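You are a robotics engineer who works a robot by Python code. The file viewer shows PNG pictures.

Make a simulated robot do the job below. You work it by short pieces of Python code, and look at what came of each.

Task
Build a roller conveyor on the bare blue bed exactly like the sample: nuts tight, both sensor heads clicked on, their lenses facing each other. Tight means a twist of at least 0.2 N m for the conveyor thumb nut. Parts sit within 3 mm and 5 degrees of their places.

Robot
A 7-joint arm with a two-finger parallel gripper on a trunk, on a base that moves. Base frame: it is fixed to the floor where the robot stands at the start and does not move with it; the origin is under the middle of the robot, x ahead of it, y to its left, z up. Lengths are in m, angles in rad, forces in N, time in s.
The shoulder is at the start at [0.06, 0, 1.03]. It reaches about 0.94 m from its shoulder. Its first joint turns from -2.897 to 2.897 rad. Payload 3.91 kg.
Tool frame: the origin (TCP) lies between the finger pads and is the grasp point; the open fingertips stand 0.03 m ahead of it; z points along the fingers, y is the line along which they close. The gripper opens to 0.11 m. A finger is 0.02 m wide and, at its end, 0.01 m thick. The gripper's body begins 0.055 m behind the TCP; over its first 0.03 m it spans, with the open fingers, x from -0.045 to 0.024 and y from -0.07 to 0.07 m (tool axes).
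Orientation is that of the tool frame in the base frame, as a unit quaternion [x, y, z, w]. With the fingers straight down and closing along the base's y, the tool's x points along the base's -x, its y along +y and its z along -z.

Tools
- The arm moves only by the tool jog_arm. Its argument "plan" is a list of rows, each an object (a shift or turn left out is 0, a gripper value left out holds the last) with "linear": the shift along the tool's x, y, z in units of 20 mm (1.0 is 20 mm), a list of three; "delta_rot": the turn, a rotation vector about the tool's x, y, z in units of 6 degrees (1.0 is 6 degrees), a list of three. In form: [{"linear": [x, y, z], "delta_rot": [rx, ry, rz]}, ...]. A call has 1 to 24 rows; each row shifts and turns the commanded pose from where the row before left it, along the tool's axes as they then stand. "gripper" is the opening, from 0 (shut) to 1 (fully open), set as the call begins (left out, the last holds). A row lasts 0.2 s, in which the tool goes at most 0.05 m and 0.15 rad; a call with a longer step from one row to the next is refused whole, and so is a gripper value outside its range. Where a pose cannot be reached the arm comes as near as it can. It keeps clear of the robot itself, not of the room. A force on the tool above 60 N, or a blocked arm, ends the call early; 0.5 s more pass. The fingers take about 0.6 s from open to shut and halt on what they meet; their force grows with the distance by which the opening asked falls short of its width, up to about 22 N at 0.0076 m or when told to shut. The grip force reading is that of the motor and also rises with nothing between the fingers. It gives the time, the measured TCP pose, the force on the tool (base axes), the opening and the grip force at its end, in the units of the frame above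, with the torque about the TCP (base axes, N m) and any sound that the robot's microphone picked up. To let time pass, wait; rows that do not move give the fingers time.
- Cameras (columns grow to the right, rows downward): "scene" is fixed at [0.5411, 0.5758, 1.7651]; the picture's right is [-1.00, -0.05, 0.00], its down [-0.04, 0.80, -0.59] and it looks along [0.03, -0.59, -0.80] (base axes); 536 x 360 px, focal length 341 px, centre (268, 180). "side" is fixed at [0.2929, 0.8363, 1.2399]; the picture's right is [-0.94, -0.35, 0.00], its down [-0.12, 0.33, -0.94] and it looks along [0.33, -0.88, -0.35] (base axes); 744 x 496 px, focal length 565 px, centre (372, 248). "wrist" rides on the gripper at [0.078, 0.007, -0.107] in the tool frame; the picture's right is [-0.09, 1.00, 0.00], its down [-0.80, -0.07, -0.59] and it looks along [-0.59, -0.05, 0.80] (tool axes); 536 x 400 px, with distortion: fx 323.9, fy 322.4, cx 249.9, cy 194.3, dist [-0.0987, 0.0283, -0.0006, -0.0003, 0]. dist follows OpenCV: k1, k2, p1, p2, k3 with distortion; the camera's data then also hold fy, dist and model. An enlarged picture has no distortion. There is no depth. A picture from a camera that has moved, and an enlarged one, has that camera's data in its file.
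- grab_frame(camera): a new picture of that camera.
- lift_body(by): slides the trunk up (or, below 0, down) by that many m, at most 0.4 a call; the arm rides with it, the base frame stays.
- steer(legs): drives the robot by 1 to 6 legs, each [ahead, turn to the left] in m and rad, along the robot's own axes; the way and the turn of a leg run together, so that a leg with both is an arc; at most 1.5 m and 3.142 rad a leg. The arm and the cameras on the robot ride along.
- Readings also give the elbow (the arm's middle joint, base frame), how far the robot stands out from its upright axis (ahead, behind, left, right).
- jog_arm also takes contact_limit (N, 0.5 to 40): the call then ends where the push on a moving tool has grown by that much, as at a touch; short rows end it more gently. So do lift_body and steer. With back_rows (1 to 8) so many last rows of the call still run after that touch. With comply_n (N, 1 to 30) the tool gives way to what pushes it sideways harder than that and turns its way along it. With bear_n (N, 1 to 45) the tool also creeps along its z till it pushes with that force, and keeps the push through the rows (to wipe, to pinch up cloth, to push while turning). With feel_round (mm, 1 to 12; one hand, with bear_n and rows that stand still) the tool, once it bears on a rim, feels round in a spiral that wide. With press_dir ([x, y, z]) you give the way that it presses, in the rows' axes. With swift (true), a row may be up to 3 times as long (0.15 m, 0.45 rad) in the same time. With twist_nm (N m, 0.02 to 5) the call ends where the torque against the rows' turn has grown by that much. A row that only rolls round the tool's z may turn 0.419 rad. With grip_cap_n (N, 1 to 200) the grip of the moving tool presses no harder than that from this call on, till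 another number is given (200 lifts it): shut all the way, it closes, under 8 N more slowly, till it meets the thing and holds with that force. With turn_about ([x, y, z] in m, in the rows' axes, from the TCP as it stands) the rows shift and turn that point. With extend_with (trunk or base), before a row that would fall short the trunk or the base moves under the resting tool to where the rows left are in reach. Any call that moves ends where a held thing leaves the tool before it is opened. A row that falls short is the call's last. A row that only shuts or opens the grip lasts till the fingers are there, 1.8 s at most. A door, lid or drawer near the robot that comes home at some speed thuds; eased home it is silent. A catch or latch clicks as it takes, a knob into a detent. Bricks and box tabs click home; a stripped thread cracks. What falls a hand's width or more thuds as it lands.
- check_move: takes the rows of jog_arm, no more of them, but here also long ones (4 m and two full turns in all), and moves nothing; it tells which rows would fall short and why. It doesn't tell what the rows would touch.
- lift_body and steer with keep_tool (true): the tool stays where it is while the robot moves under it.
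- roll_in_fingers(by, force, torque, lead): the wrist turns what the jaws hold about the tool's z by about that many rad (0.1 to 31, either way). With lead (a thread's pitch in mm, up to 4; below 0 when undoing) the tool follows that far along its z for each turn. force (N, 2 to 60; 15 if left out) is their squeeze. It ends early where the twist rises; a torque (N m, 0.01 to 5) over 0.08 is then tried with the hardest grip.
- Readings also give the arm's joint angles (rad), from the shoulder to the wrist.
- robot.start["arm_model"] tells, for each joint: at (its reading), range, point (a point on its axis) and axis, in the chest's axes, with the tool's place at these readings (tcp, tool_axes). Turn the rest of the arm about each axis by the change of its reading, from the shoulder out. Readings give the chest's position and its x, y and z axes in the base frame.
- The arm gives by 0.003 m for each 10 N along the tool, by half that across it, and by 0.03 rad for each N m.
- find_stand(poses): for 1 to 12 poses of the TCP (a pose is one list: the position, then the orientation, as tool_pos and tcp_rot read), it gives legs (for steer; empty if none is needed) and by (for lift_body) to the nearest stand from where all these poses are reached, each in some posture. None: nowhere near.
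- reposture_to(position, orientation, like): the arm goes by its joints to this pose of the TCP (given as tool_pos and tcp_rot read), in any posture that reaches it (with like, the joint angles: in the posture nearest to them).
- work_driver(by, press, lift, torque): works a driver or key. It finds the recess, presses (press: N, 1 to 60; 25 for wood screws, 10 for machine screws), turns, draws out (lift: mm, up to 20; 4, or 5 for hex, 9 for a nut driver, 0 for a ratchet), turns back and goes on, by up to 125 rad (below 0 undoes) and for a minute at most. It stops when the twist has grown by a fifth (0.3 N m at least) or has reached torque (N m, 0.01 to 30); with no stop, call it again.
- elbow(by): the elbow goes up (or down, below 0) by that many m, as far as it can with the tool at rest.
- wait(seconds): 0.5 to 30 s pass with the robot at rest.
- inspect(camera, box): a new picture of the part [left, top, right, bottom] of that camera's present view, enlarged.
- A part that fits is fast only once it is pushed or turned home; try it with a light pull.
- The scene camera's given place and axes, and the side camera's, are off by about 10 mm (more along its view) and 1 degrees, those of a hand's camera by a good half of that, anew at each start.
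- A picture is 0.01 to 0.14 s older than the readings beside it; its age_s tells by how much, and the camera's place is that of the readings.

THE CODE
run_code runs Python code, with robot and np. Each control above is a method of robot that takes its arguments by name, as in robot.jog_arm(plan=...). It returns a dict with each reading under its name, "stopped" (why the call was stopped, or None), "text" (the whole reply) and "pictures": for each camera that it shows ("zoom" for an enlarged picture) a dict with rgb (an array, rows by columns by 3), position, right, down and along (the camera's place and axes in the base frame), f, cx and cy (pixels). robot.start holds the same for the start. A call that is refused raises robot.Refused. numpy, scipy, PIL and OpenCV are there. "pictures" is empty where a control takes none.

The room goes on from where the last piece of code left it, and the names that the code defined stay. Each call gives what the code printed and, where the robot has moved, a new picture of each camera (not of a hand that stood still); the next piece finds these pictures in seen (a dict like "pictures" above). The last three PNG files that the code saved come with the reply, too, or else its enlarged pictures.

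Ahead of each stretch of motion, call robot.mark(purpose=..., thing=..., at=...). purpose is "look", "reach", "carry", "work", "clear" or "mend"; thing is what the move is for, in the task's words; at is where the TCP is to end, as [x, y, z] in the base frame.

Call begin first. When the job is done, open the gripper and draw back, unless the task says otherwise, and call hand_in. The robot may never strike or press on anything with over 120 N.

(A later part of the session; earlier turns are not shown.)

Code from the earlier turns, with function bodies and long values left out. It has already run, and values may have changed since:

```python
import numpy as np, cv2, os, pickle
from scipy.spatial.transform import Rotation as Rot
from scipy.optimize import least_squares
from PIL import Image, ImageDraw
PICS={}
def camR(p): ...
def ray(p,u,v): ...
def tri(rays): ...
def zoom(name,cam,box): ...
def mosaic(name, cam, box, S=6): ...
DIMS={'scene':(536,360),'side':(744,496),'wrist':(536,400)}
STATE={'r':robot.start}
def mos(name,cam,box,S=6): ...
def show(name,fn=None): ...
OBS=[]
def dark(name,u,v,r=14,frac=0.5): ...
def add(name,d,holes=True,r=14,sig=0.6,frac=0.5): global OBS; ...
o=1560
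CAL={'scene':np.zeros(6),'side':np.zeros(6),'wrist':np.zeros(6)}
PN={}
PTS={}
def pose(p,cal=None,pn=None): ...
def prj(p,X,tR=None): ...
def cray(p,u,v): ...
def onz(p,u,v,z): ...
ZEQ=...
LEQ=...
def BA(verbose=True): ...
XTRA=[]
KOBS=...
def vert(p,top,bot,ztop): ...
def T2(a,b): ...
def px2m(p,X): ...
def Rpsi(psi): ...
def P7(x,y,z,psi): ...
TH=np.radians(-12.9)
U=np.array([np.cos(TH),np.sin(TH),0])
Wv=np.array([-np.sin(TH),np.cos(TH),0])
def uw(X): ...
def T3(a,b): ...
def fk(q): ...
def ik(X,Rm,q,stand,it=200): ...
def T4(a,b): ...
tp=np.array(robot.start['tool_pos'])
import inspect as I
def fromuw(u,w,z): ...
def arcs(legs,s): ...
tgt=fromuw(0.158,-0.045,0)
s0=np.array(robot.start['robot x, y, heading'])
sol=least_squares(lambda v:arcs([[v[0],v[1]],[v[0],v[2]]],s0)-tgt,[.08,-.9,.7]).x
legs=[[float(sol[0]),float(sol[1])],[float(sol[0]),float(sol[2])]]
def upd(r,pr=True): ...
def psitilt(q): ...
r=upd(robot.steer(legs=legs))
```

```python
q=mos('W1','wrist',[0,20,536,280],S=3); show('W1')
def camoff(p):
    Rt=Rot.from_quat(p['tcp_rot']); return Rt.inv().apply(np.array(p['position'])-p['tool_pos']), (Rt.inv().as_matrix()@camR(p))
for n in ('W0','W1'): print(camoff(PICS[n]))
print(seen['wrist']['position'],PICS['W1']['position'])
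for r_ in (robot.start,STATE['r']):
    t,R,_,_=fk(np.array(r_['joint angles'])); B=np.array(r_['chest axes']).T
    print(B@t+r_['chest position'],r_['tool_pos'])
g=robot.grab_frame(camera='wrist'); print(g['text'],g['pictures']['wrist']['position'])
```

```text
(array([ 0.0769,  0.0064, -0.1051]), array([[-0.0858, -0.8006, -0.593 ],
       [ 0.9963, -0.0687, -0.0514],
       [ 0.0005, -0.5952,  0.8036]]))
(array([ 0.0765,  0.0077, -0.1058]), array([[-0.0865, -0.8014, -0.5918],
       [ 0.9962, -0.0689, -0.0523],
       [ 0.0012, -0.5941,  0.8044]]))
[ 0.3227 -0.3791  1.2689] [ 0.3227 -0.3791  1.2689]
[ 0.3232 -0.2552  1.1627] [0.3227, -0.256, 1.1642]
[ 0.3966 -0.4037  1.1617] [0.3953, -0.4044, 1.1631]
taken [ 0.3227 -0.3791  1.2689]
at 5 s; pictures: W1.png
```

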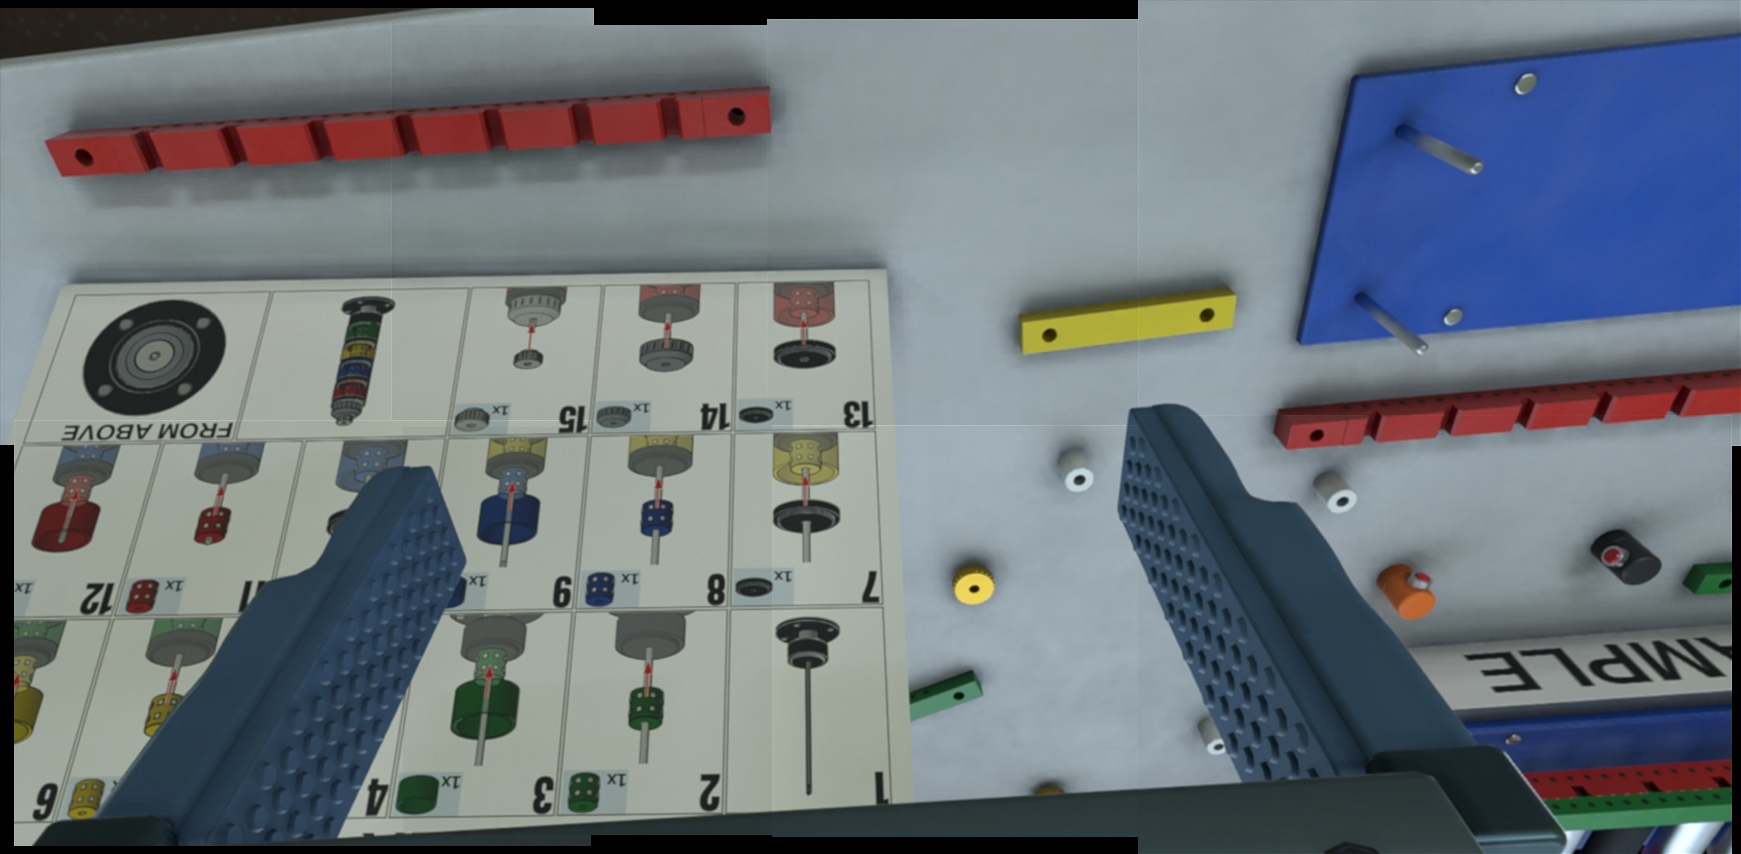

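```python
RTC=camoff(PICS['W0'])[1]; OFF=np.array([.078,.007,-.107])
def tcpcam(p):
    R=camR(p)@RTC.T; return np.array(p['position'])-R@OFF, Rot.from_matrix(R)
def settool(p):
    t,R=tcpcam(p); p['tool_read']=p['tool_pos']; p['tool_pos']=t; p['tcp_rot']=R.as_quat()
for n in ('W0','W1'): settool(PICS[n]); print(PICS[n]['tool_pos'],psitilt(PICS[n]['tcp_rot']))
for n in ('SDh0','SCh0'): PICS[n]['tool_pos']=PICS['W0']['tool_pos']
add('W1',dict(r2a=(84,157),r2b=(737,116),ya=(1049,335),yb=(1207,315),s2=(1079,479),n2=(974,589),g2b=(958,695),r1a=(1316,435),s1=(1343,501),s3=(1219,746)),r=14)
add('W1',dict(rC=(1526,84),rD=(1453.5,317),Ct=(1476,167),Dt=(1423,348)),holes=False,sig=1.2)
KOBS=[k for k in KOBS if k[0]!='W0']+[('W0',[.009,-.055,.03],421,338,8),('W0',[-.009,-.055,.03],458,428,8),('W0',[.009,.055,.03],1122,279,8),('W0',[-.009,.055,.03],1111,385,8)]
BA()
for g in LEQ: print([round(np.linalg.norm((PTS[a]-PTS[b])[:2]),4) for a,b in g])
```

```text
[ 0.3238 -0.2566  1.1623] [-0.  0.  0.]
[ 0.3968 -0.4041  1.1618] [-13.48  -0.09  -0.01]
W1 r2a 84.2 157.3 (13.3, 20.4) 0.2 0.3
W1 r2b 736.7 116.4 (16.4, 17.9) -0.3 0.4
W1 ya 1049.6 335.2 (12.6, 14.7) 0.6 0.2
W1 yb 1207.0 315.1 (12.2, 15.4) -0.0 0.1
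W1 s2 1079.6 480.1 (9.2, 11.4) 0.6 1.1
W1 n2 974.4 589.1 (7.0, 9.6) 0.4 0.1
W1 g2b 958.9 696.0 (7.4, 10.4) 0.9 1.0
W1 r1a 1316.9 435.4 (10.1, 14.3) 0.9 0.4
W1 s1 1342.7 501.7 (8.0, 12.1) -0.3 0.7
W1 s3 1218.8 747.0 (4.7, 8.7) -0.2 1.0
cost 14.042832107755576 258
scene [ 0.0089  0.0048 -0.0003 -0.0091  0.0079  0.0013] [0.003  0.0019 0.0048 0.001  0.0021 0.0027]
side [-0.003   0.0015  0.0007  0.0017  0.0028 -0.0169] [0.0037 0.0015 0.005  0.0006 0.003  0.0014]
wrist [ 0.0046 -0.0058 -0.0021 -0.0063 -0.0024  0.0071] [0.0007 0.0007 0.0009 0.0017 0.0023 0.0026]
SCh0 [ 0.0379  0.0008 -0.0131 -0.0075 -0.0071 -0.0155]
SDh0 [-0.0933  0.0069 -0.0917 -0.0352  0.0174  0.0371]
W0 [ 0.0593 -0.1072  0.033  -0.1546  0.3085 -1.1819]
W1 [ 0.0048  0.0916  0.0783  0.0639 -0.432   1.0252]
At [0.573  0.1416 0.8662] [1.9 2.2 1.5]
Bt [0.6503 0.1239 0.8662] [2.1 2.3 1.5]
Ct [ 0.5063 -0.1487  0.8519] [1.2 1.2 1.5]
Dt [ 0.5836 -0.1664  0.8519] [1.5 1.3 1.5]
SnA [0.9486 0.137  0.9282] [3.3 2.9 1.3]
SnB [1.0259 0.1192 0.9283] [3.6 3.  1.3]
g1a [0.8472 0.0464 0.7925] [2.8 2.4 1.8]
g1b [0.9223 0.3346 0.7925] [3.5 3.5 1.8]
g2a [ 0.833  -0.7188  0.7925] [2.9 2.6 1.8]
g2b [ 0.7885 -0.4243  0.7925] [2.4 1.8 1.8]
n1 [ 0.9206 -0.3852  0.7946] [3.  2.2 1.8]
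n2 [ 0.7003 -0.3938  0.7946] [2.  1.5 1.7]
r1a [ 0.6517 -0.1934  0.8004] [1.7 1.4 1.7]
r1b [0.7194 0.0967 0.8004] [2.3 2.3 1.7]
r2a [ 0.3211 -0.7209  0.8004] [1.6 2.  1.7]
r2b [ 0.4005 -0.4338  0.8004] [0.9 1.  1.7]
rA [0.5474 0.0968 0.7902] [1.7 2.1 1.8]
rB [0.6538 0.0722 0.7902] [2.1 2.2 1.8]
rC [ 0.503  -0.0968  0.7902] [1.3 1.3 1.8]
rD [ 0.6094 -0.1214  0.7902] [1.6 1.5 1.8]
s1 [ 0.6995 -0.1813  0.8025] [1.9 1.5 1.7]
s2 [ 0.6372 -0.3205  0.8025] [1.7 1.2 1.7]
s3 [ 0.8841 -0.2644  0.8025] [2.8 2.  1.7]
s4 [0.7711 0.062  0.8025] [2.5 2.3 1.7]
ya [ 0.5514 -0.3197  0.7925] [1.3 1.  1.7]
yb [ 0.5664 -0.2418  0.7925] [1.4 1.1 1.7]
  K SDh0 [0, 0.064, 0.03] [-1.6 -2. ]
  K SCh0 [0, 0.064, 0.03] [ 1.1 -0.3]
  K SCh0 [0, -0.055, 0.03] [0.1 0.1]
  K W0 [0.009, -0.055, 0.03] [ 5.4 -0.8]
  K W0 [-0.009, -0.055, 0.03] [ 2.2 -0.7]
  K W0 [0.009, 0.055, 0.03] [-2.5  0.4]
  K W0 [-0.009, 0.055, 0.03] [-2.7 -8.2]
[np.float64(0.2978), np.float64(0.2978), np.float64(0.2978), np.float64(0.2978), np.float64(0.2978), np.float64(0.2978)]
[np.float64(0.0794), np.float64(0.0794), np.float64(0.0793), np.float64(0.0794)]
[np.float64(0.3082), np.float64(0.3082)]
at 5 s; pictures: none, as the robot has not moved
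```

```python
PSIB=-12.9
def here():
    p=robot.grab_frame(camera='wrist')['pictures']['wrist']; return tcpcam(p)
def asrot(a): return a if isinstance(a,Rot) else Rpsi(a)
def mkrows(wps,start=None,vmax=0.045,wmax=0.14,blend=0.05,ease=True,vend=None):
    p0,R0=start if start is not None else here()
    P=[np.array(p0)]+[np.array(w[0],float) for w in wps]
    Rs=[R0]+[asrot(w[1]) for w in wps]
    # polyline in (xyz, index), corners blended
    N=len(P); K=np.array([np.r_[P[i],i] for i in range(N)]); pts=[K[0]]
    for i in range(1,N-1):
        a,b,c=K[i-1],K[i],K[i+1]; la=np.linalg.norm((b-a)[:3]); lb=np.linalg.norm((c-b)[:3])
        bl=wps[i-1][2] if len(wps[i-1])>2 else blend
        s=b+(a-b)*min(bl/max(la,1e-9),0.5); e=b+(c-b)*min(bl/max(lb,1e-9),0.5)
        pts+=list(np.linspace(pts[-1],s,30)[1:])
        pts+=[(1-t)**2*s+2*t*(1-t)*b+t*t*e for t in np.linspace(0,1,30)[1:]]
    pts+=list(np.linspace(pts[-1],K[-1],30)[1:]); pts=np.array(pts)
    rv=[(Rs[i+1]*Rs[i].inv()).as_rotvec() for i in range(N-1)]
    def rot(s):
        i=min(int(s),N-2); return Rot.from_rotvec(rv[i]*(s-i))*Rs[i]
    RR=[rot(s) for s in pts[:,3]]
    c=np.maximum(np.linalg.norm(np.diff(pts[:,:3],axis=0),axis=1)/vmax,np.array([(RR[i+1]*RR[i].inv()).magnitude() for i in range(len(RR)-1)])/wmax)+1e-9
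    C=np.r_[0,np.cumsum(c)]
    for n in range(1,80):
        w=np.ones(n)
        if ease and n>1:
            k=np.arange(n); w=np.minimum(1,np.minimum(0.45+0.4*k,0.25+0.3*k[::-1]))
        if w.sum()>=C[-1]: break
    S=np.cumsum(w)/w.sum()*C[-1]; rows=[]; p,R=np.array(p0),R0; path=[]
    for s in S:
        x=np.array([np.interp(s,C,pts[:,j]) for j in range(4)]); Rn=rot(x[3])
        rows.append({'linear':[float(v) for v in R.inv().apply(x[:3]-p)/0.02],'delta_rot':[float(v) for v in (R.inv()*Rn).as_rotvec()/np.radians(6)]})
        p,R=x[:3],Rn; path.append(p)
    return rows,np.array(path)
def rep(tg=None):
    t,R=here(); print('   cam-tcp',t,psitilt(R.as_quat()),'' if tg is None else 'err mm %s'%((t-tg)*1000).round(2),'q',STATE['r']['joint angles'],'trunk',STATE['r']['trunk travel left (down, up)']); return t,R
def go(wps,grip=None,check=True,mk={},**kw):
    rows,path=mkrows(wps,**mk)
    chunks=[rows[i:i+24] for i in range(0,len(rows),24)]
    for ch in chunks:
        if check:
            c=robot.check_move(plan=ch)
            if 'short' in c['text'] and 'no row' not in c['text'].lower(): print('CHECK:',c['text'])
        a=dict(plan=ch,**kw)
        if grip is not None: a['gripper']=float(grip/0.11)
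        r=upd(robot.jog_arm(**a))
        for k in r:
            if 'sound' in k or 'heard' in k: print(k,r[k])
        if r['stopped']: break
    rep(np.array(wps[-1][0])); return r
s2=PTS['s2']
wps=[(fromuw(0.60,-0.16,1.04),PSIB,0.08),([s2[0],s2[1],0.875],PSIB)]
rows,path=mkrows(wps); print(len(rows)); print(np.array([uw(p) for p in path]))
print(robot.check_move(plan=rows)['text'])
```

```text
12
[[ 0.487  -0.2935  1.1519]
 [ 0.5059 -0.2711  1.1331]
 [ 0.5282 -0.2448  1.1111]
 [ 0.5505 -0.2185  1.089 ]
 [ 0.573  -0.1937  1.0655]
 [ 0.5961 -0.1756  1.0371]
 [ 0.6186 -0.1658  1.0045]
 [ 0.6396 -0.1643  0.9695]
 [ 0.6596 -0.1665  0.9338]
 [ 0.6766 -0.1684  0.9035]
 [ 0.6876 -0.1696  0.8839]
 [ 0.6926 -0.1701  0.875 ]]
every row is in reach
at 5 s; pictures: scene, wrist, side
```

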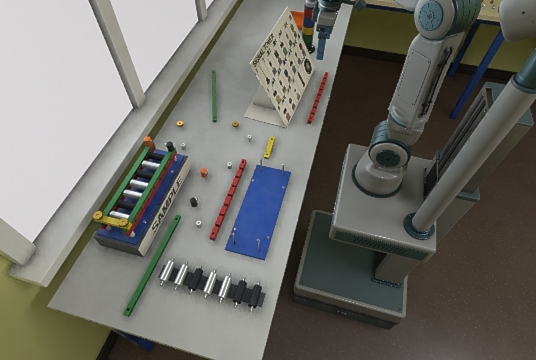

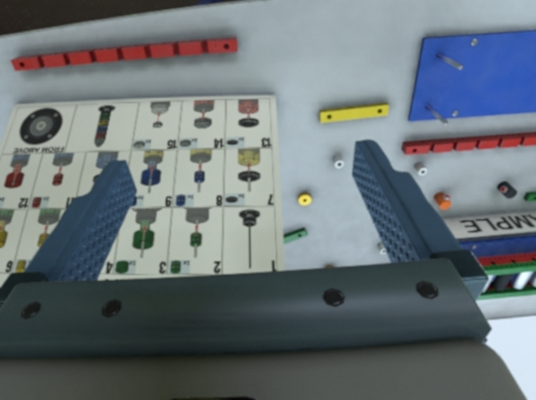

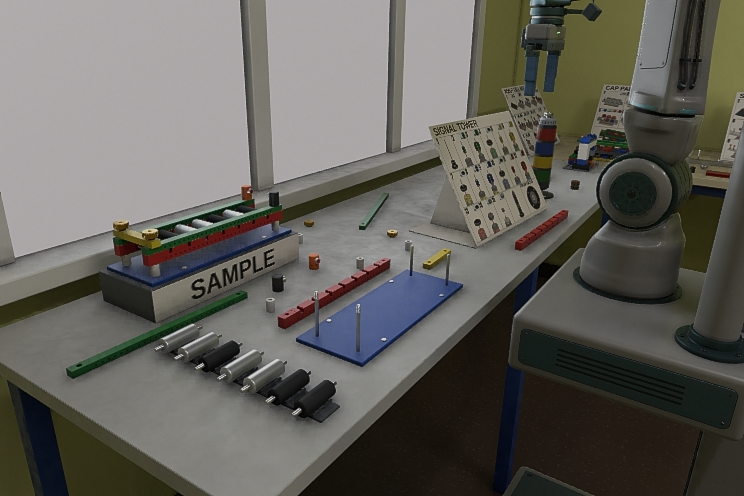

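```python
def go(wps,grip=None,mk={},quiet=False,**kw):
    rows,path=mkrows(wps,**mk)
    chunks=[rows[i:i+24] for i in range(0,len(rows),24)]
    for ch in chunks:
        c=robot.check_move(plan=ch)
        if 'every row is in reach' not in c['text']: raise RuntimeError(c['text'])
        a=dict(plan=ch,**kw)
        if grip is not None: a['gripper']=float(grip/0.11)
        r=upd(robot.jog_arm(**a)); extra(r)
        if r['stopped']: break
    rep(np.array(wps[-1][0])); return r
KNOWN=set(robot.start.keys())
def extra(r):
    for l in r['text'].split('\n'):
        if l.split(':')[0] not in KNOWN: print('   >>',l)
r=go(wps,grip=0.036)
q=mos('W2','wrist',[0,0,536,280],S=3); show('W2')
```

```text
t 7.6 pos [0.6371, -0.3207, 0.8779] psi/tilt [-13.09   0.     0.  ] F [-0.1, 0.1, 0.0] T [0.03, -0.01, 0.02] w 0.0359 gf 0.0 stop None
   >> joints allow a turn about the tool's z of: [4.189, -3.665]
   cam-tcp [ 0.637  -0.3208  0.8769] [-13.2    0.09  -0.04] err mm [-0.18 -0.32  1.93] q [0.009, 0.599, -0.302, 1.871, 0.26, 0.709, -0.466] trunk [-0.475, 0.135]
at 8 s; pictures: scene, wrist, side, W2.png
```

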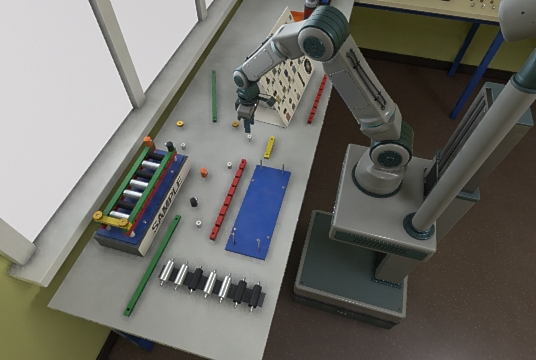

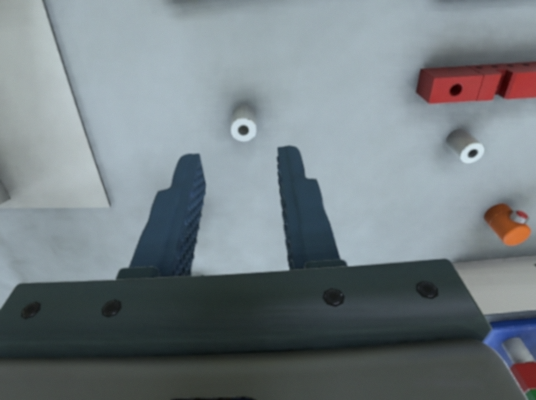

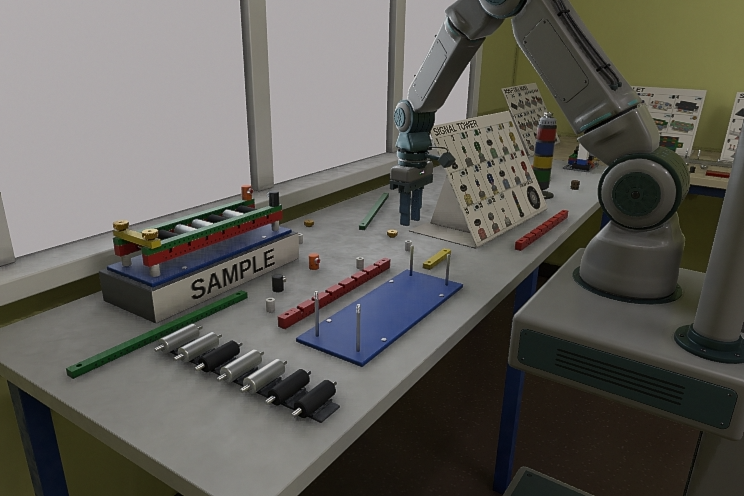

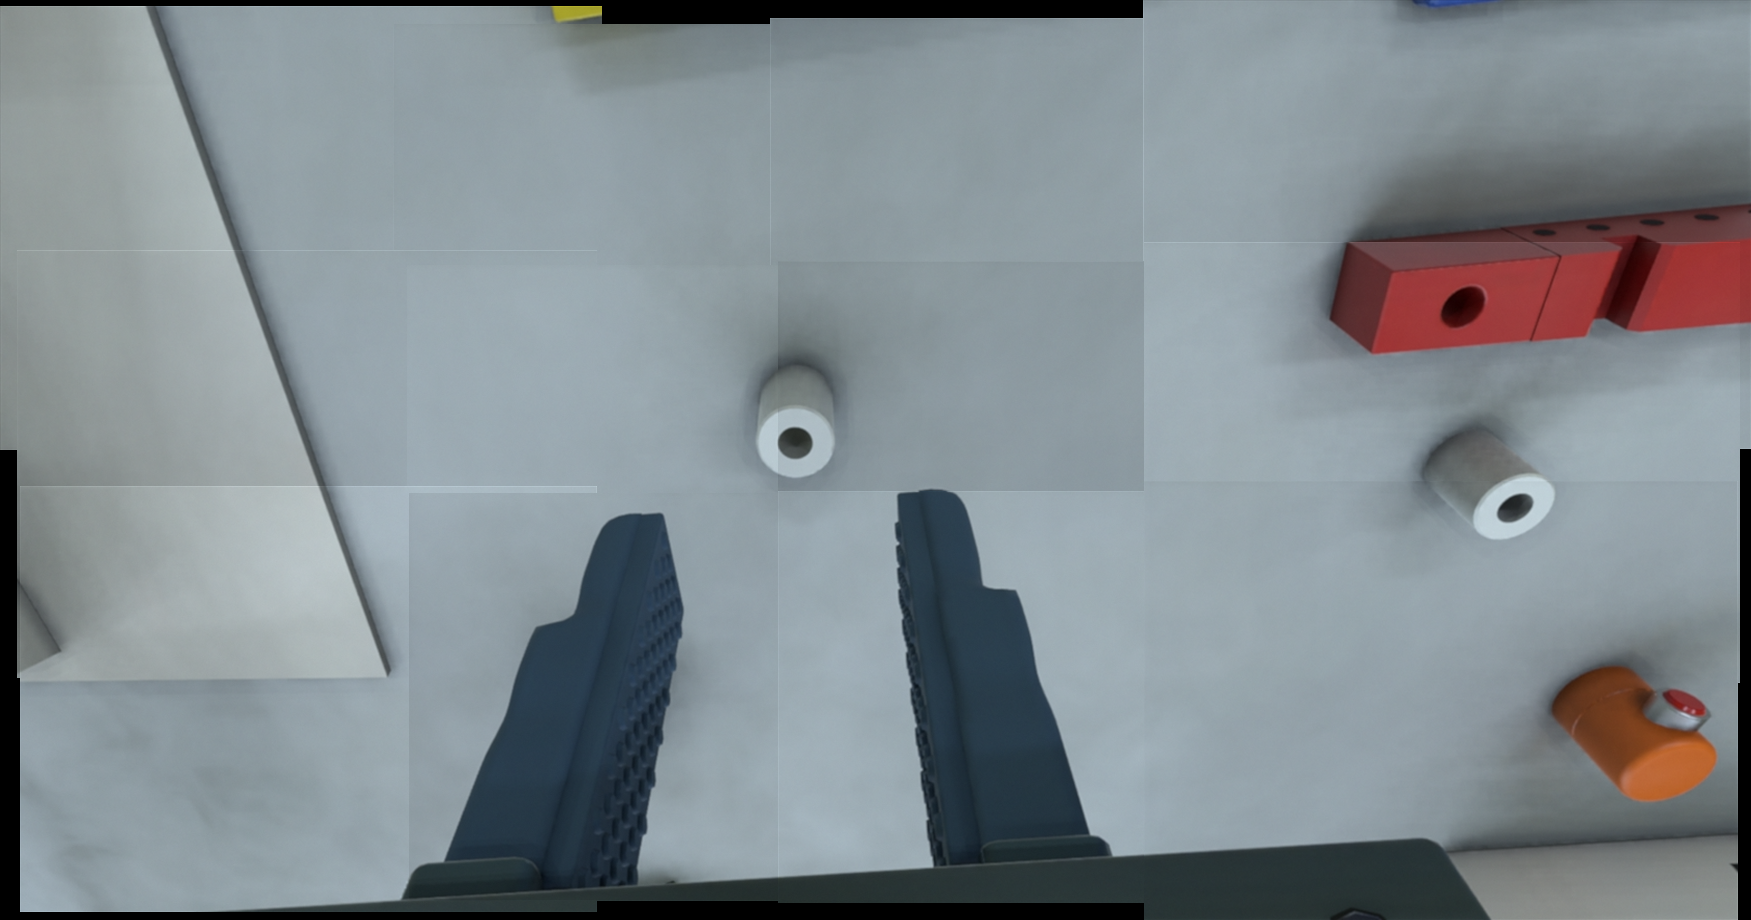

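```python
settool(PICS['W2'])
add('W2',dict(s2=(795,443),s1=(1515,508)),r=28,frac=0.6); add('W2',dict(r1a=(1464,306)),r=34,frac=0.75)
def at(name,cam,X,S=6,half=None):
    p=dict(seen[cam]) if cam!='wrist' else dict(robot.grab_frame(camera='wrist')['pictures']['wrist']); p['cam']=cam
    u,v=prj(p,np.array(X)); W,H=DIMS[cam]; hw,hh=half if half else (W/S/2,H/S/2)
    q=mos(name,cam,[u-hw,v-hh,u+hw,v+hh] if half else [round(u-hw),round(v-hh),round(u-hw)+int(W/S),round(v-hh)+int(H/S)],S=S)
    t,R=here(); q['tool_read']=q['tool_pos']; q['tool_pos']=t; q['tcp_rot']=R.as_quat(); return q
def marks(name,pts,fn=None,up=1):
    p=PICS[name]; im=Image.fromarray(p['rgb']); im=im.resize((im.width*up,im.height*up),Image.BICUBIC); d=ImageDraw.Draw(im)
    for X in pts:
        u,v=prj(p,np.array(X))*up-0.5; d.line([u-4,v,u+4,v],fill=(255,0,255)); d.line([u,v-4,u,v+4],fill=(255,0,255))
    im.save(fn or name+'.png')
t,R=here()
def fingerpts(t,R,w): return [t+R.apply([sx*0.01,sy*(w/2+o_),0.03]) for sx in(-1,1) for sy in(-1,1) for o_ in (0,0.01)]
at('SD2','side',t-[0,0,.03]); at('SC2','scene',t-[0,0,.03])
marks('SD2',fingerpts(t,R,.0359),up=2); marks('SC2',fingerpts(t,R,.0359),up=2)
```

```text
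W2 s2 795.3 443.0 (31.7, 34.7) 0.3 -0.0
W2 s1 1515.1 508.0 (24.1, 38.9) 0.1 0.0
W2 r1a 1462.9 307.2 (35.0, 51.1) -1.1 1.2
at 8 s; pictures: SD2.png, SC2.png
```

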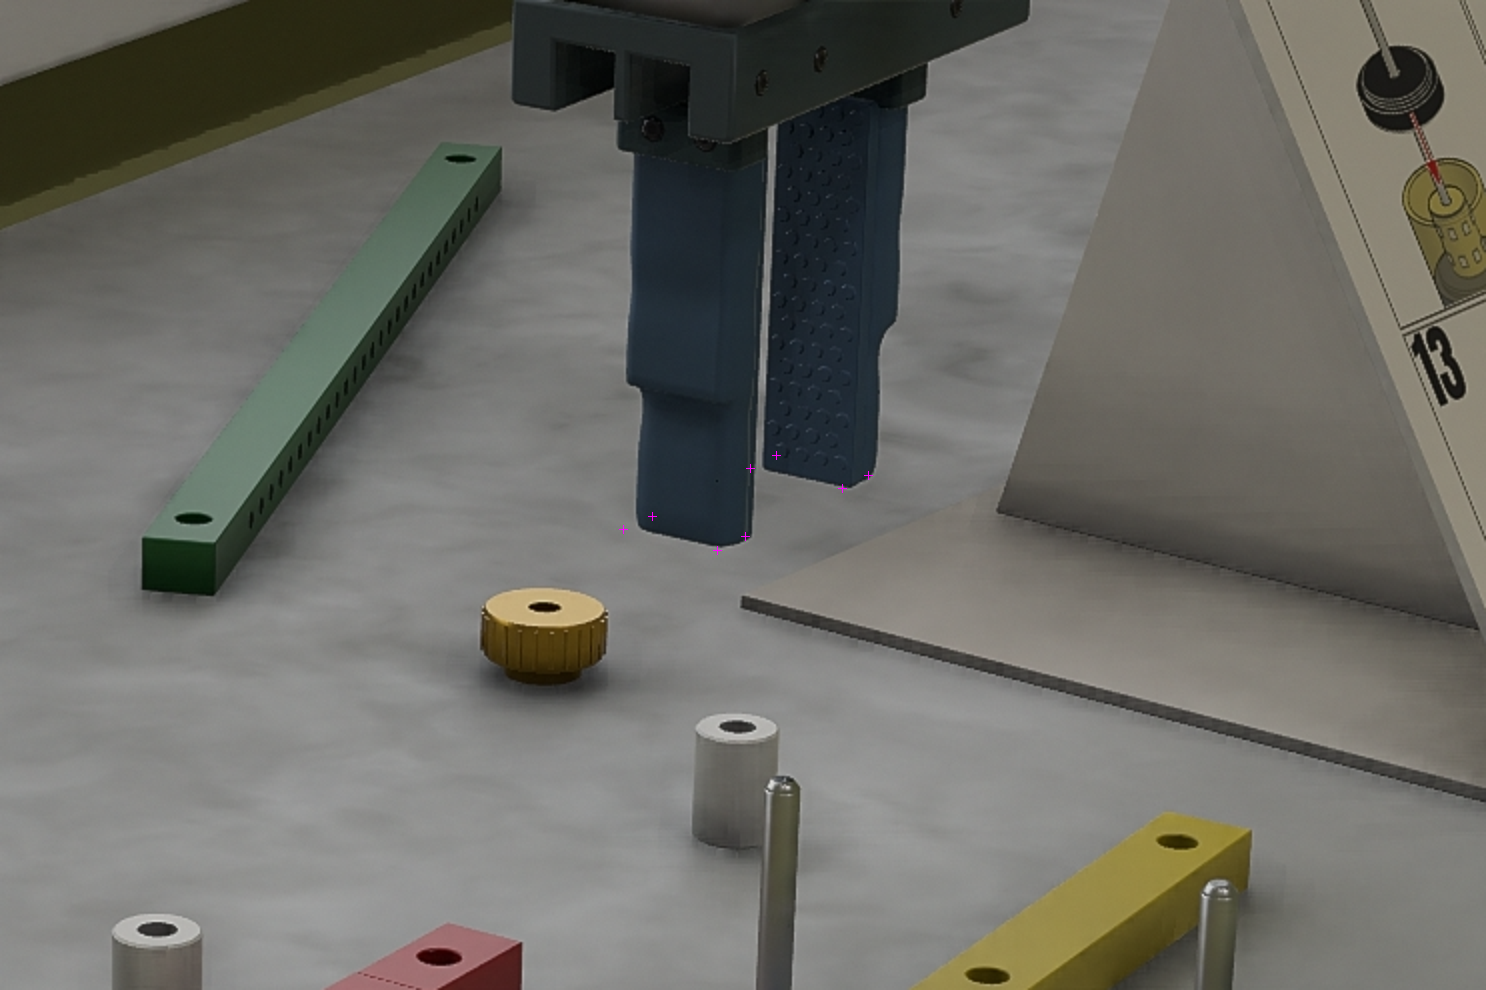

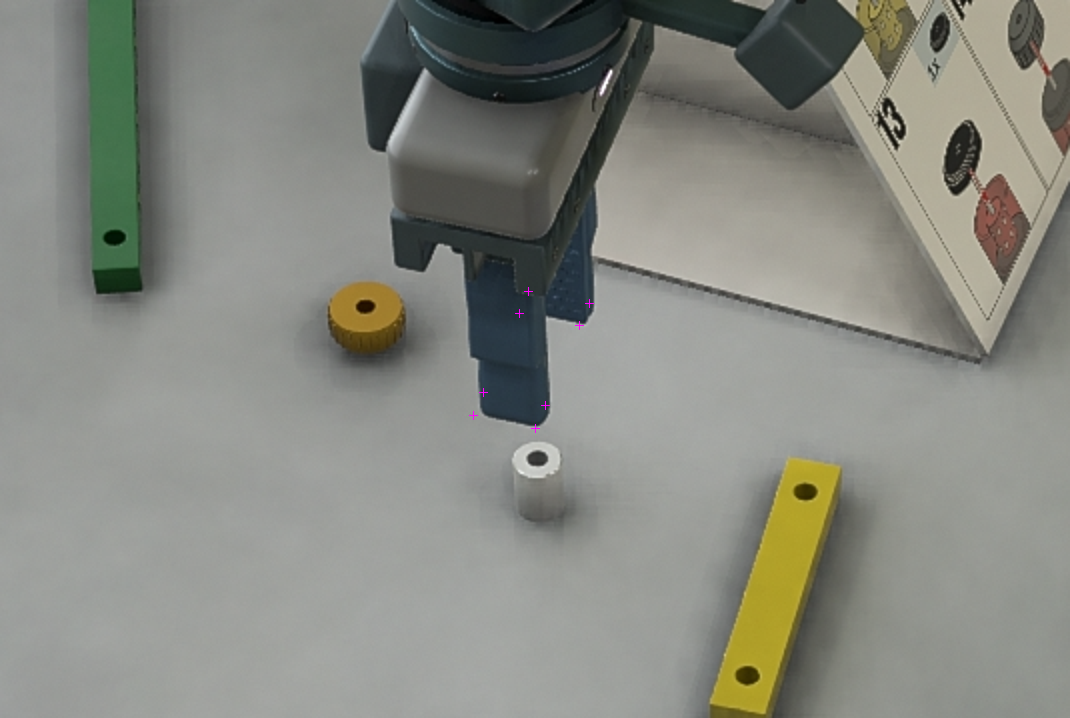

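```python
def pk(n): return PICS[n].get('pk',n)
PSIG=np.array([.0006]*3+[.0015]*3)
def BA(verbose=True,showpts=None):
    names=sorted({o[1] for o in OBS}); ix={n:i for i,n in enumerate(names)}
    wp=sorted({pk(o[0]) for o in OBS if PICS[o[0]]['cam']=='wrist'}|{pk(o[0]) for o in KOBS if PICS[o[0]]['cam']!='wrist'})
    for n in names:
        if n not in PTS:
            rs=[cray(o[0],o[2],o[3]) for o in OBS if o[1]==n]
            PTS[n]=tri(rs)[0] if len(rs)>1 else rs[0][0]+rs[0][1]*(0.8-rs[0][0][2])/rs[0][1][2]
    cams=['scene','side','wrist']
    x0=np.concatenate([CAL[c] for c in cams]+[PN.get(w,np.zeros(6)) for w in wp]+[PTS[n] for n in names])
    pics=sorted({o[0] for o in OBS})
    G={pn:(np.array([ix[o[1]] for o in OBS if o[0]==pn]),np.array([o[2:5] for o in OBS if o[0]==pn])) for pn in pics}
    def un(x):
        return {c:x[6*i:6*i+6] for i,c in enumerate(cams)},{w:x[18+6*i:24+6*i] for i,w in enumerate(wp)},x[18+6*len(wp):].reshape(-1,3)
    KX=[Rot.from_quat(PICS[k[0]]['tcp_rot']).apply(k[1]) for k in KOBS]
    def kres(cal,pn):
        out=[]
        for (n,Xt,u,v,s),X in zip(KOBS,KX):
            p=PICS[n]
            if p['cam']!='wrist': X=X+np.cross(pn[pk(n)][3:],X)+pn[pk(n)][:3]
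            out.append(prj(p,X+p['tool_pos'],pose(p,cal[p['cam']]))-[u,v])
        return np.array(out)
    KS=np.array([k[4] for k in KOBS])[:,None]
    def res(x):
        cal,pn,P=un(x); r=[]
        for n in pics:
            p=PICS[n]; i,d=G[n]
            r.append(((prj(p,P[i],pose(p,cal[p['cam']],pn.get(pk(n)) if p['cam']=='wrist' else None))-d[:,:2])/d[:,2:]).ravel())
        r.append((kres(cal,pn)/KS).ravel())
        for c in cams: r.append(cal[c]/(np.array([.01,.01,.02,.017,.017,.017])*(0.6 if c=='wrist' else 1)))
        for w in wp: r.append(pn[w]/PSIG)
        for g in ZEQ:
            z=np.array([P[ix[n],2] for n in g if n in ix]); r.append((z-z.mean())/0.0001)
        for g in LEQ:
            L=np.array([np.linalg.norm((P[ix[a]]-P[ix[b]])[:2]) for a,b in g]); r.append((L-L.mean())/0.0001)
        r.append(np.array([f(lambda n:P[ix[n]]) for f in XTRA]))
        return np.concatenate(r)
    s=least_squares(res,x0,x_scale=0.001,loss='soft_l1',f_scale=2.0,max_nfev=25)
    cal,pn,P=un(s.x); CAL.update(cal); PN.update(pn)
    for n in names: PTS[n]=P[ix[n]].copy()
    C=np.linalg.pinv(s.jac.T@s.jac); sd=np.sqrt(np.diag(C)); scal,spn,sP=un(sd)
    print('cost',round(s.cost,1),len(s.fun))
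    if verbose:
        for c in cams: print(c,CAL[c],scal[c])
        for w in wp: print(w,(pn[w]*1000).round(2))
    for n in (names if showpts is None else showpts): print(n,PTS[n],(sP[ix[n]]*1000).round(1))
    for n,k,u,v,sg in OBS:
        p=PICS[n]; e=prj(p,PTS[k],pose(p,None,pn.get(pk(n)) if p['cam']=='wrist' else None))-[u,v]
        if np.abs(e).max()>2.5*sg: print('  res',n,k,e.round(1))
    for k,e in zip(KOBS,kres(cal,pn)):
        if np.abs(e).max()>1.5*k[4]: print('  K',k[0],k[1],e.round(1))
    print('lengths',[round(float(np.linalg.norm((PTS[g[0][0]]-PTS[g[0][1]])[:2])),4) for g in LEQ])
for n in('SD2','SC2'): PICS[n]['pk']='W2'
for n in('SDh0','SCh0'): PICS[n]['pk']='W0'
KOBS+=[('SD2',[0,-.018,.03],403,239,1.5),('SD2',[0,.026,.03],340.5,269,2.5),('SC2',[0,.026,.03],256,210.5,2),('SC2',[.0095,-.018,.03],292.5,161.5,2),
       ('W2',[.009,-.018,.03],663,514,4),('W2',[-.009,-.018,.03],683,608,6),('W2',[.009,.018,.03],898,493,4)]
BA(showpts=['s1','s2','s3','s4','At','Bt','Ct','Dt','rC','g1a','r1a','n1'])
```

```text
cost 17.8 272
scene [ 0.0079  0.0053 -0.0037 -0.0093  0.0076  0.002 ] [0.0025 0.0014 0.0025 0.001  0.0018 0.0019]
side [-0.0048  0.0022 -0.0024  0.0019  0.0029 -0.0164] [0.0028 0.0009 0.0025 0.0006 0.0022 0.001 ]
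wrist [ 0.0047 -0.0061 -0.0024 -0.0075 -0.0027  0.0071] [0.0005 0.0004 0.0007 0.0016 0.0018 0.0021]
W0 [ 0.25 -0.06 -0.01  0.02  0.22 -1.52]
W1 [ 0.27 -0.04  0.19 -0.22 -0.81  0.6 ]
W2 [-0.54  0.08 -0.17 -0.1   0.41  0.57]
s1 [ 0.7013 -0.1814  0.8017] [0.8 0.8 0.7]
s2 [ 0.6387 -0.3208  0.8017] [0.7 0.7 0.7]
s3 [ 0.8866 -0.2647  0.8017] [1.2 1.2 0.8]
s4 [0.7732 0.0628 0.8017] [1.3 1.2 0.7]
At [0.5745 0.1427 0.8655] [1.2 1.1 0.7]
Bt [0.6521 0.1248 0.8655] [1.3 1.2 0.7]
Ct [ 0.5074 -0.1485  0.8512] [0.7 0.7 0.7]
Dt [ 0.585  -0.1663  0.8512] [0.7 0.7 0.7]
rC [ 0.5042 -0.0966  0.7892] [0.8 0.8 0.8]
g1a [0.8496 0.0471 0.7917] [1.3 1.3 0.8]
r1a [ 0.6533 -0.1934  0.7995] [0.8 0.8 0.7]
n1 [ 0.9231 -0.3861  0.7938] [1.3 1.4 0.8]
lengths [0.2988, 0.0796, 0.3092]
at 8 s; pictures: none, as the robot has not moved
```

```python
ZT=0.7807
def grip(w,**kw):
    r=upd(robot.jog_arm(plan=[{'linear':[0,0,0],'delta_rot':[0,0,0]}],gripper=float(w/0.11),**kw)); extra(r); return r
def truepose(key):
    p=PICS[key]; d=PN[key]; return p['tool_pos']+d[:3], Rot.from_rotvec(d[3:])*Rot.from_quat(p['tcp_rot'])
s=PTS['s2']
r=go([([s[0],s[1],0.85],PSIB,0.02),([s[0],s[1],ZT+0.036],PSIB)],mk=dict(start=truepose('W2'),vmax=0.025))
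q=at('W3','wrist',s,S=4); show('W3')
print('spacer in tool',Rot.from_quat(q['tcp_rot']).inv().apply(s-q['tool_pos']), prj(q,s))
```

```text
t 9.1 pos [0.6385, -0.3201, 0.8165] psi/tilt [-12.52   0.11  -0.01] F [0.4, 0.7, -0.7] T [0.01, -0.01, 0.02] w 0.0359 gf 0.1 stop None
   >> joints allow a turn about the tool's z of: [4.189, -3.665]
   cam-tcp [ 0.6403 -0.321   0.8155] [-12.79   0.07  -0.14] err mm [ 1.62 -0.19 -1.15] q [0.031, 0.719, -0.271, 1.874, 0.323, 0.59, -0.522] trunk [-0.475, 0.135]
spacer in tool [ 0.0016 -0.0001  0.0138] [275.2997 201.3581]
at 9 s; pictures: scene, wrist, side, W3.png
```

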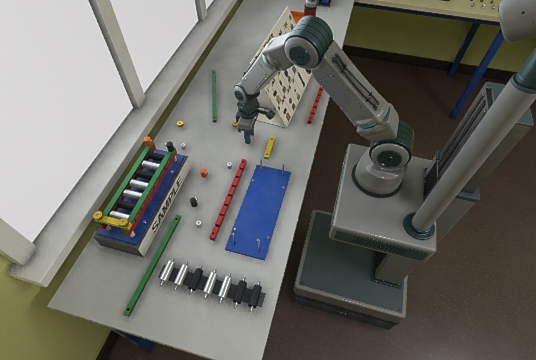

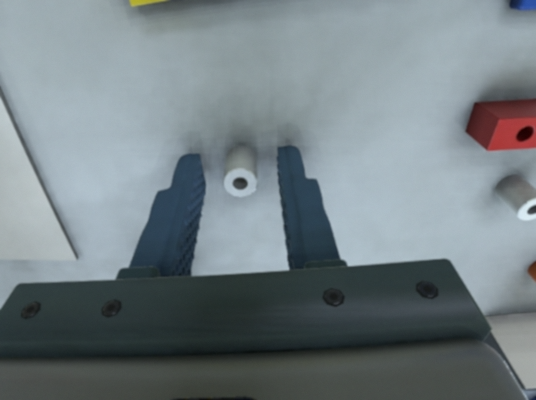

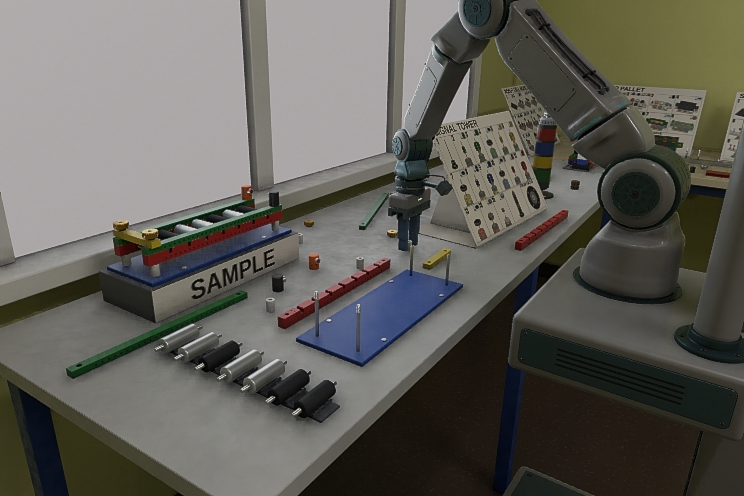

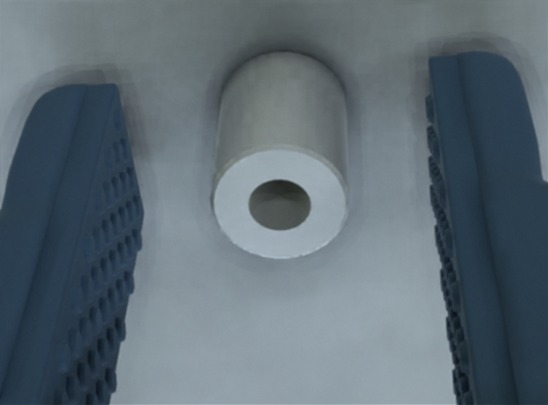

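```python
add('W3',dict(s2=(280,205)),r=45,frac=0.7); PICS['W3']['tool_pos']=np.array(PICS['W3']['tool_pos'])
r=grip(0); print(r['gripper_width'])
C=PTS['Ct']
robot.mark(purpose='carry',thing='spacer',at=[float(C[0]),float(C[1]),0.824])
t,R=here()
r=go([(t+[0,0,0.10],PSIB,0.06),([C[0]-0.001,C[1],0.925],PSIB,0.03),([C[0]-0.001,C[1],0.902],PSIB)])
q=mos('W4','wrist',[120,0,536,280],S=3); settool(q); show('W4')
```

```text
W3 s2 279.8 205.0 (51.8, 63.4) -0.2 -0.0
t 9.6 pos [0.6386, -0.32, 0.8163] psi/tilt [-12.52   0.11  -0.01] F [-0.8, -0.1, -0.3] T [0.01, -0.03, -0.02] w 0.0148 gf 22.0 stop None
   >> mean force: [-0.01, -0.15, -0.29]
   >> joints allow a turn about the tool's z of: [4.189, -3.665]
0.0148
t 12.1 pos [0.5048, -0.1493, 0.9041] psi/tilt [-12.63  -0.19   0.37] F [-0.7, 0.2, 0.5] T [-0.02, 0.0, -0.01] w 0.0148 gf 21.9 stop None
   >> joints allow a turn about the tool's z of: [4.189, -3.142]
   cam-tcp [ 0.5039 -0.149   0.9032] [-12.77  -0.31   0.36] err mm [-2.5  -0.52  1.25] q [-0.344, 0.194, -0.312, 2.449, 0.131, 0.515, -0.089] trunk [-0.475, 0.135]
at 12 s; pictures: scene, wrist, side, W4.png
```

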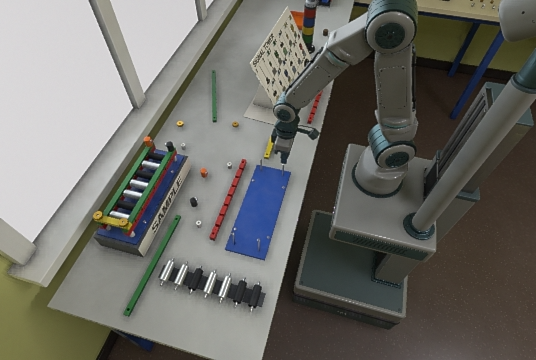

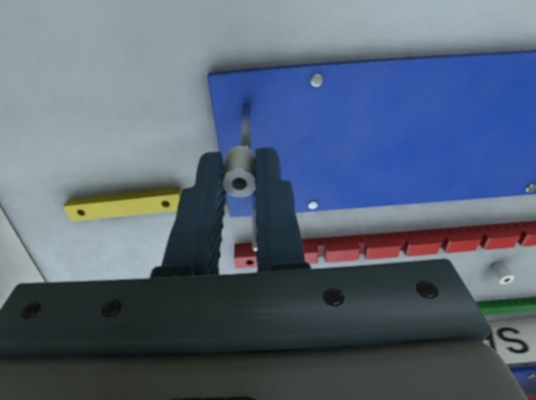

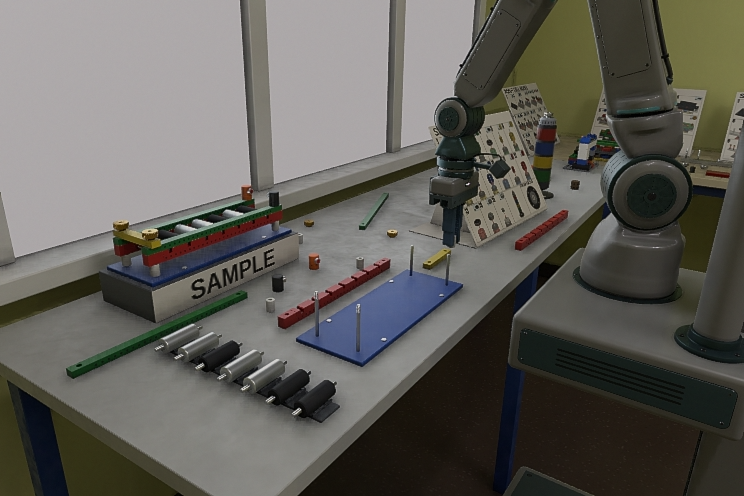

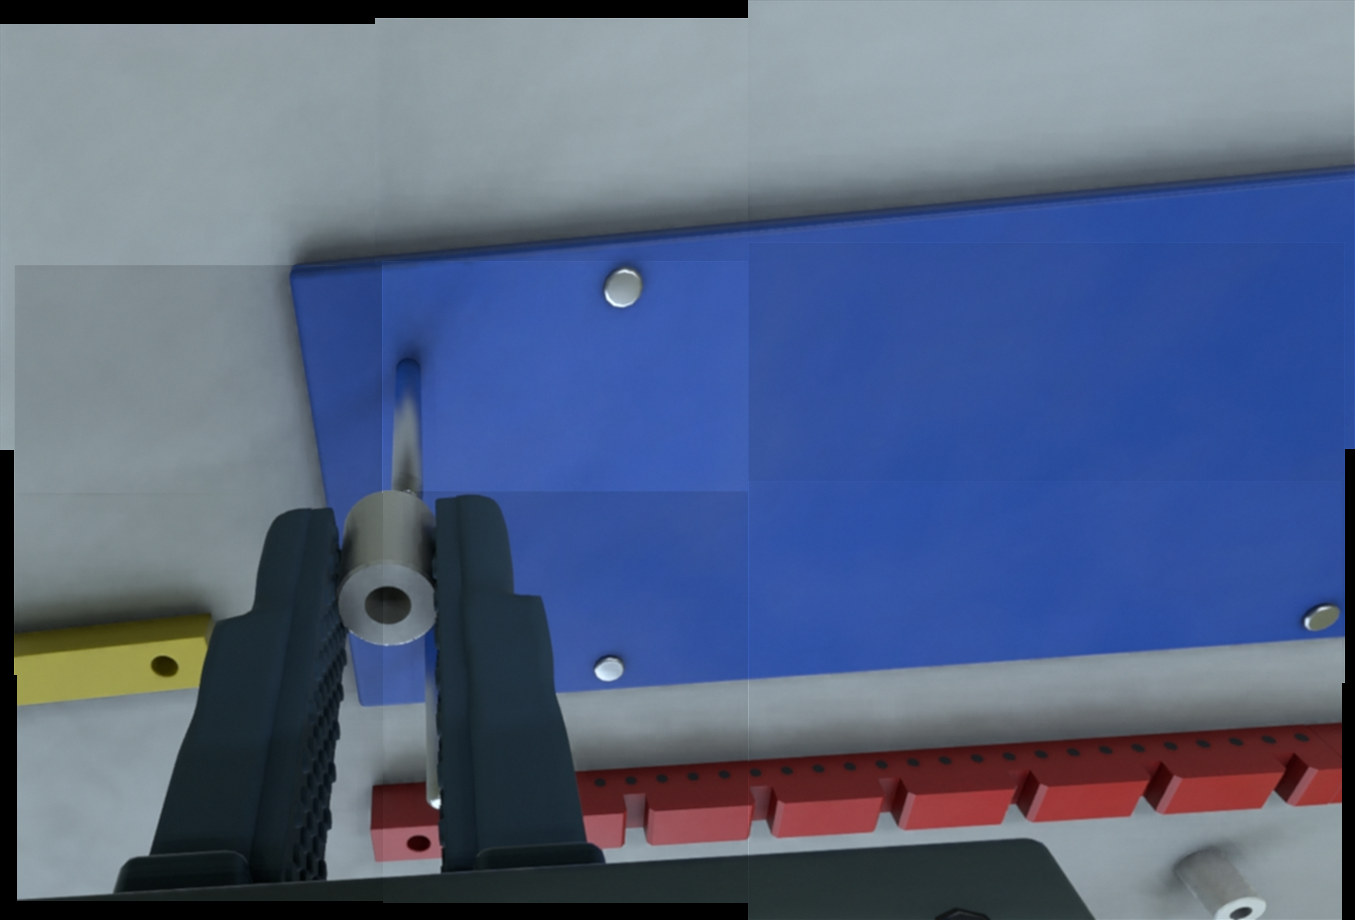

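```python
add('W4',dict(yb=(164,665),r1a=(419,843)),r=20,frac=0.7)
add('W4',dict(rC=(623.5,288),rD=(609,669.5),rB=(1322,617)),holes=False,sig=1.2)
BA(showpts=['s1','s2','At','Bt','Ct','Dt','rC'])
def intool(name,u,v,zt):
    p=PICS[name]; t,d=cray(p,u,v); R=Rot.from_quat(p['tcp_rot']); t=R.inv().apply(t-p['tool_pos']); d=R.inv().apply(d); return t+d*(zt-t[2])/d[2]
t3,R3=truepose('W3'); zt=(R3.inv().apply(PTS['s2']-t3)); print('at grasp',zt)
a,b,e=dark('W4',388,604,36,0.7); print(a,b,e); H=intool('W4',a,b,zt[2]); print('in hand',H)
t4,R4=truepose('W4'); print('true pose',t4,psitilt(R4.as_quat()))
bot=t4+R4.apply(H+[0,0,.021]); print('spacer bottom',bot,'post',PTS['Ct'],(PTS['Ct']-bot)*1000)
q=at('SD4','side',PTS['Ct']+[0,0,.015],half=(30,25)); q['pk']='W4'
marks('SD4',[bot,PTS['Ct'],bot+[0,0,.021]],up=2)
```

```text
W4 yb 164.7 666.4 (21.5, 28.4) 0.7 1.4
W4 r1a 418.8 843.5 (17.2, 24.7) -0.2 0.5
cost 20.3 296
scene [ 0.0088  0.0062 -0.0057 -0.0092  0.0068  0.0011] [0.0022 0.0013 0.0021 0.001  0.0016 0.0016]
side [-0.0039  0.0029 -0.0047  0.002   0.0018 -0.0167] [0.0024 0.0008 0.0021 0.0006 0.0019 0.0009]
wrist [ 0.0046 -0.0061 -0.0027 -0.008  -0.002   0.0061] [0.0005 0.0004 0.0006 0.0015 0.0015 0.0018]
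W0 [-0.01  0.03 -0.    0.11  0.62 -1.46]
W1 [ 0.24 -0.05  0.22 -0.15 -0.56  0.58]
W2 [-0.27  0.43 -0.46 -0.15  0.41  0.67]
W3 [-0.4   0.07 -0.28  0.01  0.03  0.  ]
W4 [ 0.47 -0.53  0.55 -0.2  -0.65 -0.04]
s1 [ 0.7016 -0.1806  0.8013] [0.7 0.7 0.7]
s2 [ 0.6391 -0.3204  0.8013] [0.6 0.6 0.7]
At [0.5741 0.1438 0.8651] [1.  0.9 0.7]
Bt [0.6519 0.126  0.8651] [1.  0.9 0.7]
Ct [ 0.5073 -0.1479  0.8508] [0.6 0.6 0.7]
Dt [ 0.5851 -0.1657  0.8508] [0.6 0.6 0.7]
rC [ 0.504  -0.0958  0.7888] [0.6 0.6 0.7]
lengths [0.2993, 0.0798, 0.3097]
at grasp [0.001  0.0003 0.014 ]
387.6903419494629 605.0857543945312 (38.5, 47.7)
in hand [ 0.0008 -0.0001  0.014 ]
true pose [ 0.5044 -0.1495  0.9038] [-12.77  -0.27   0.35]
spacer bottom [ 0.5034 -0.1492  0.8688] post [ 0.5073 -0.1479  0.8508] [  3.9218   1.2817 -18.0218]
at 12 s; pictures: SD4.png
```

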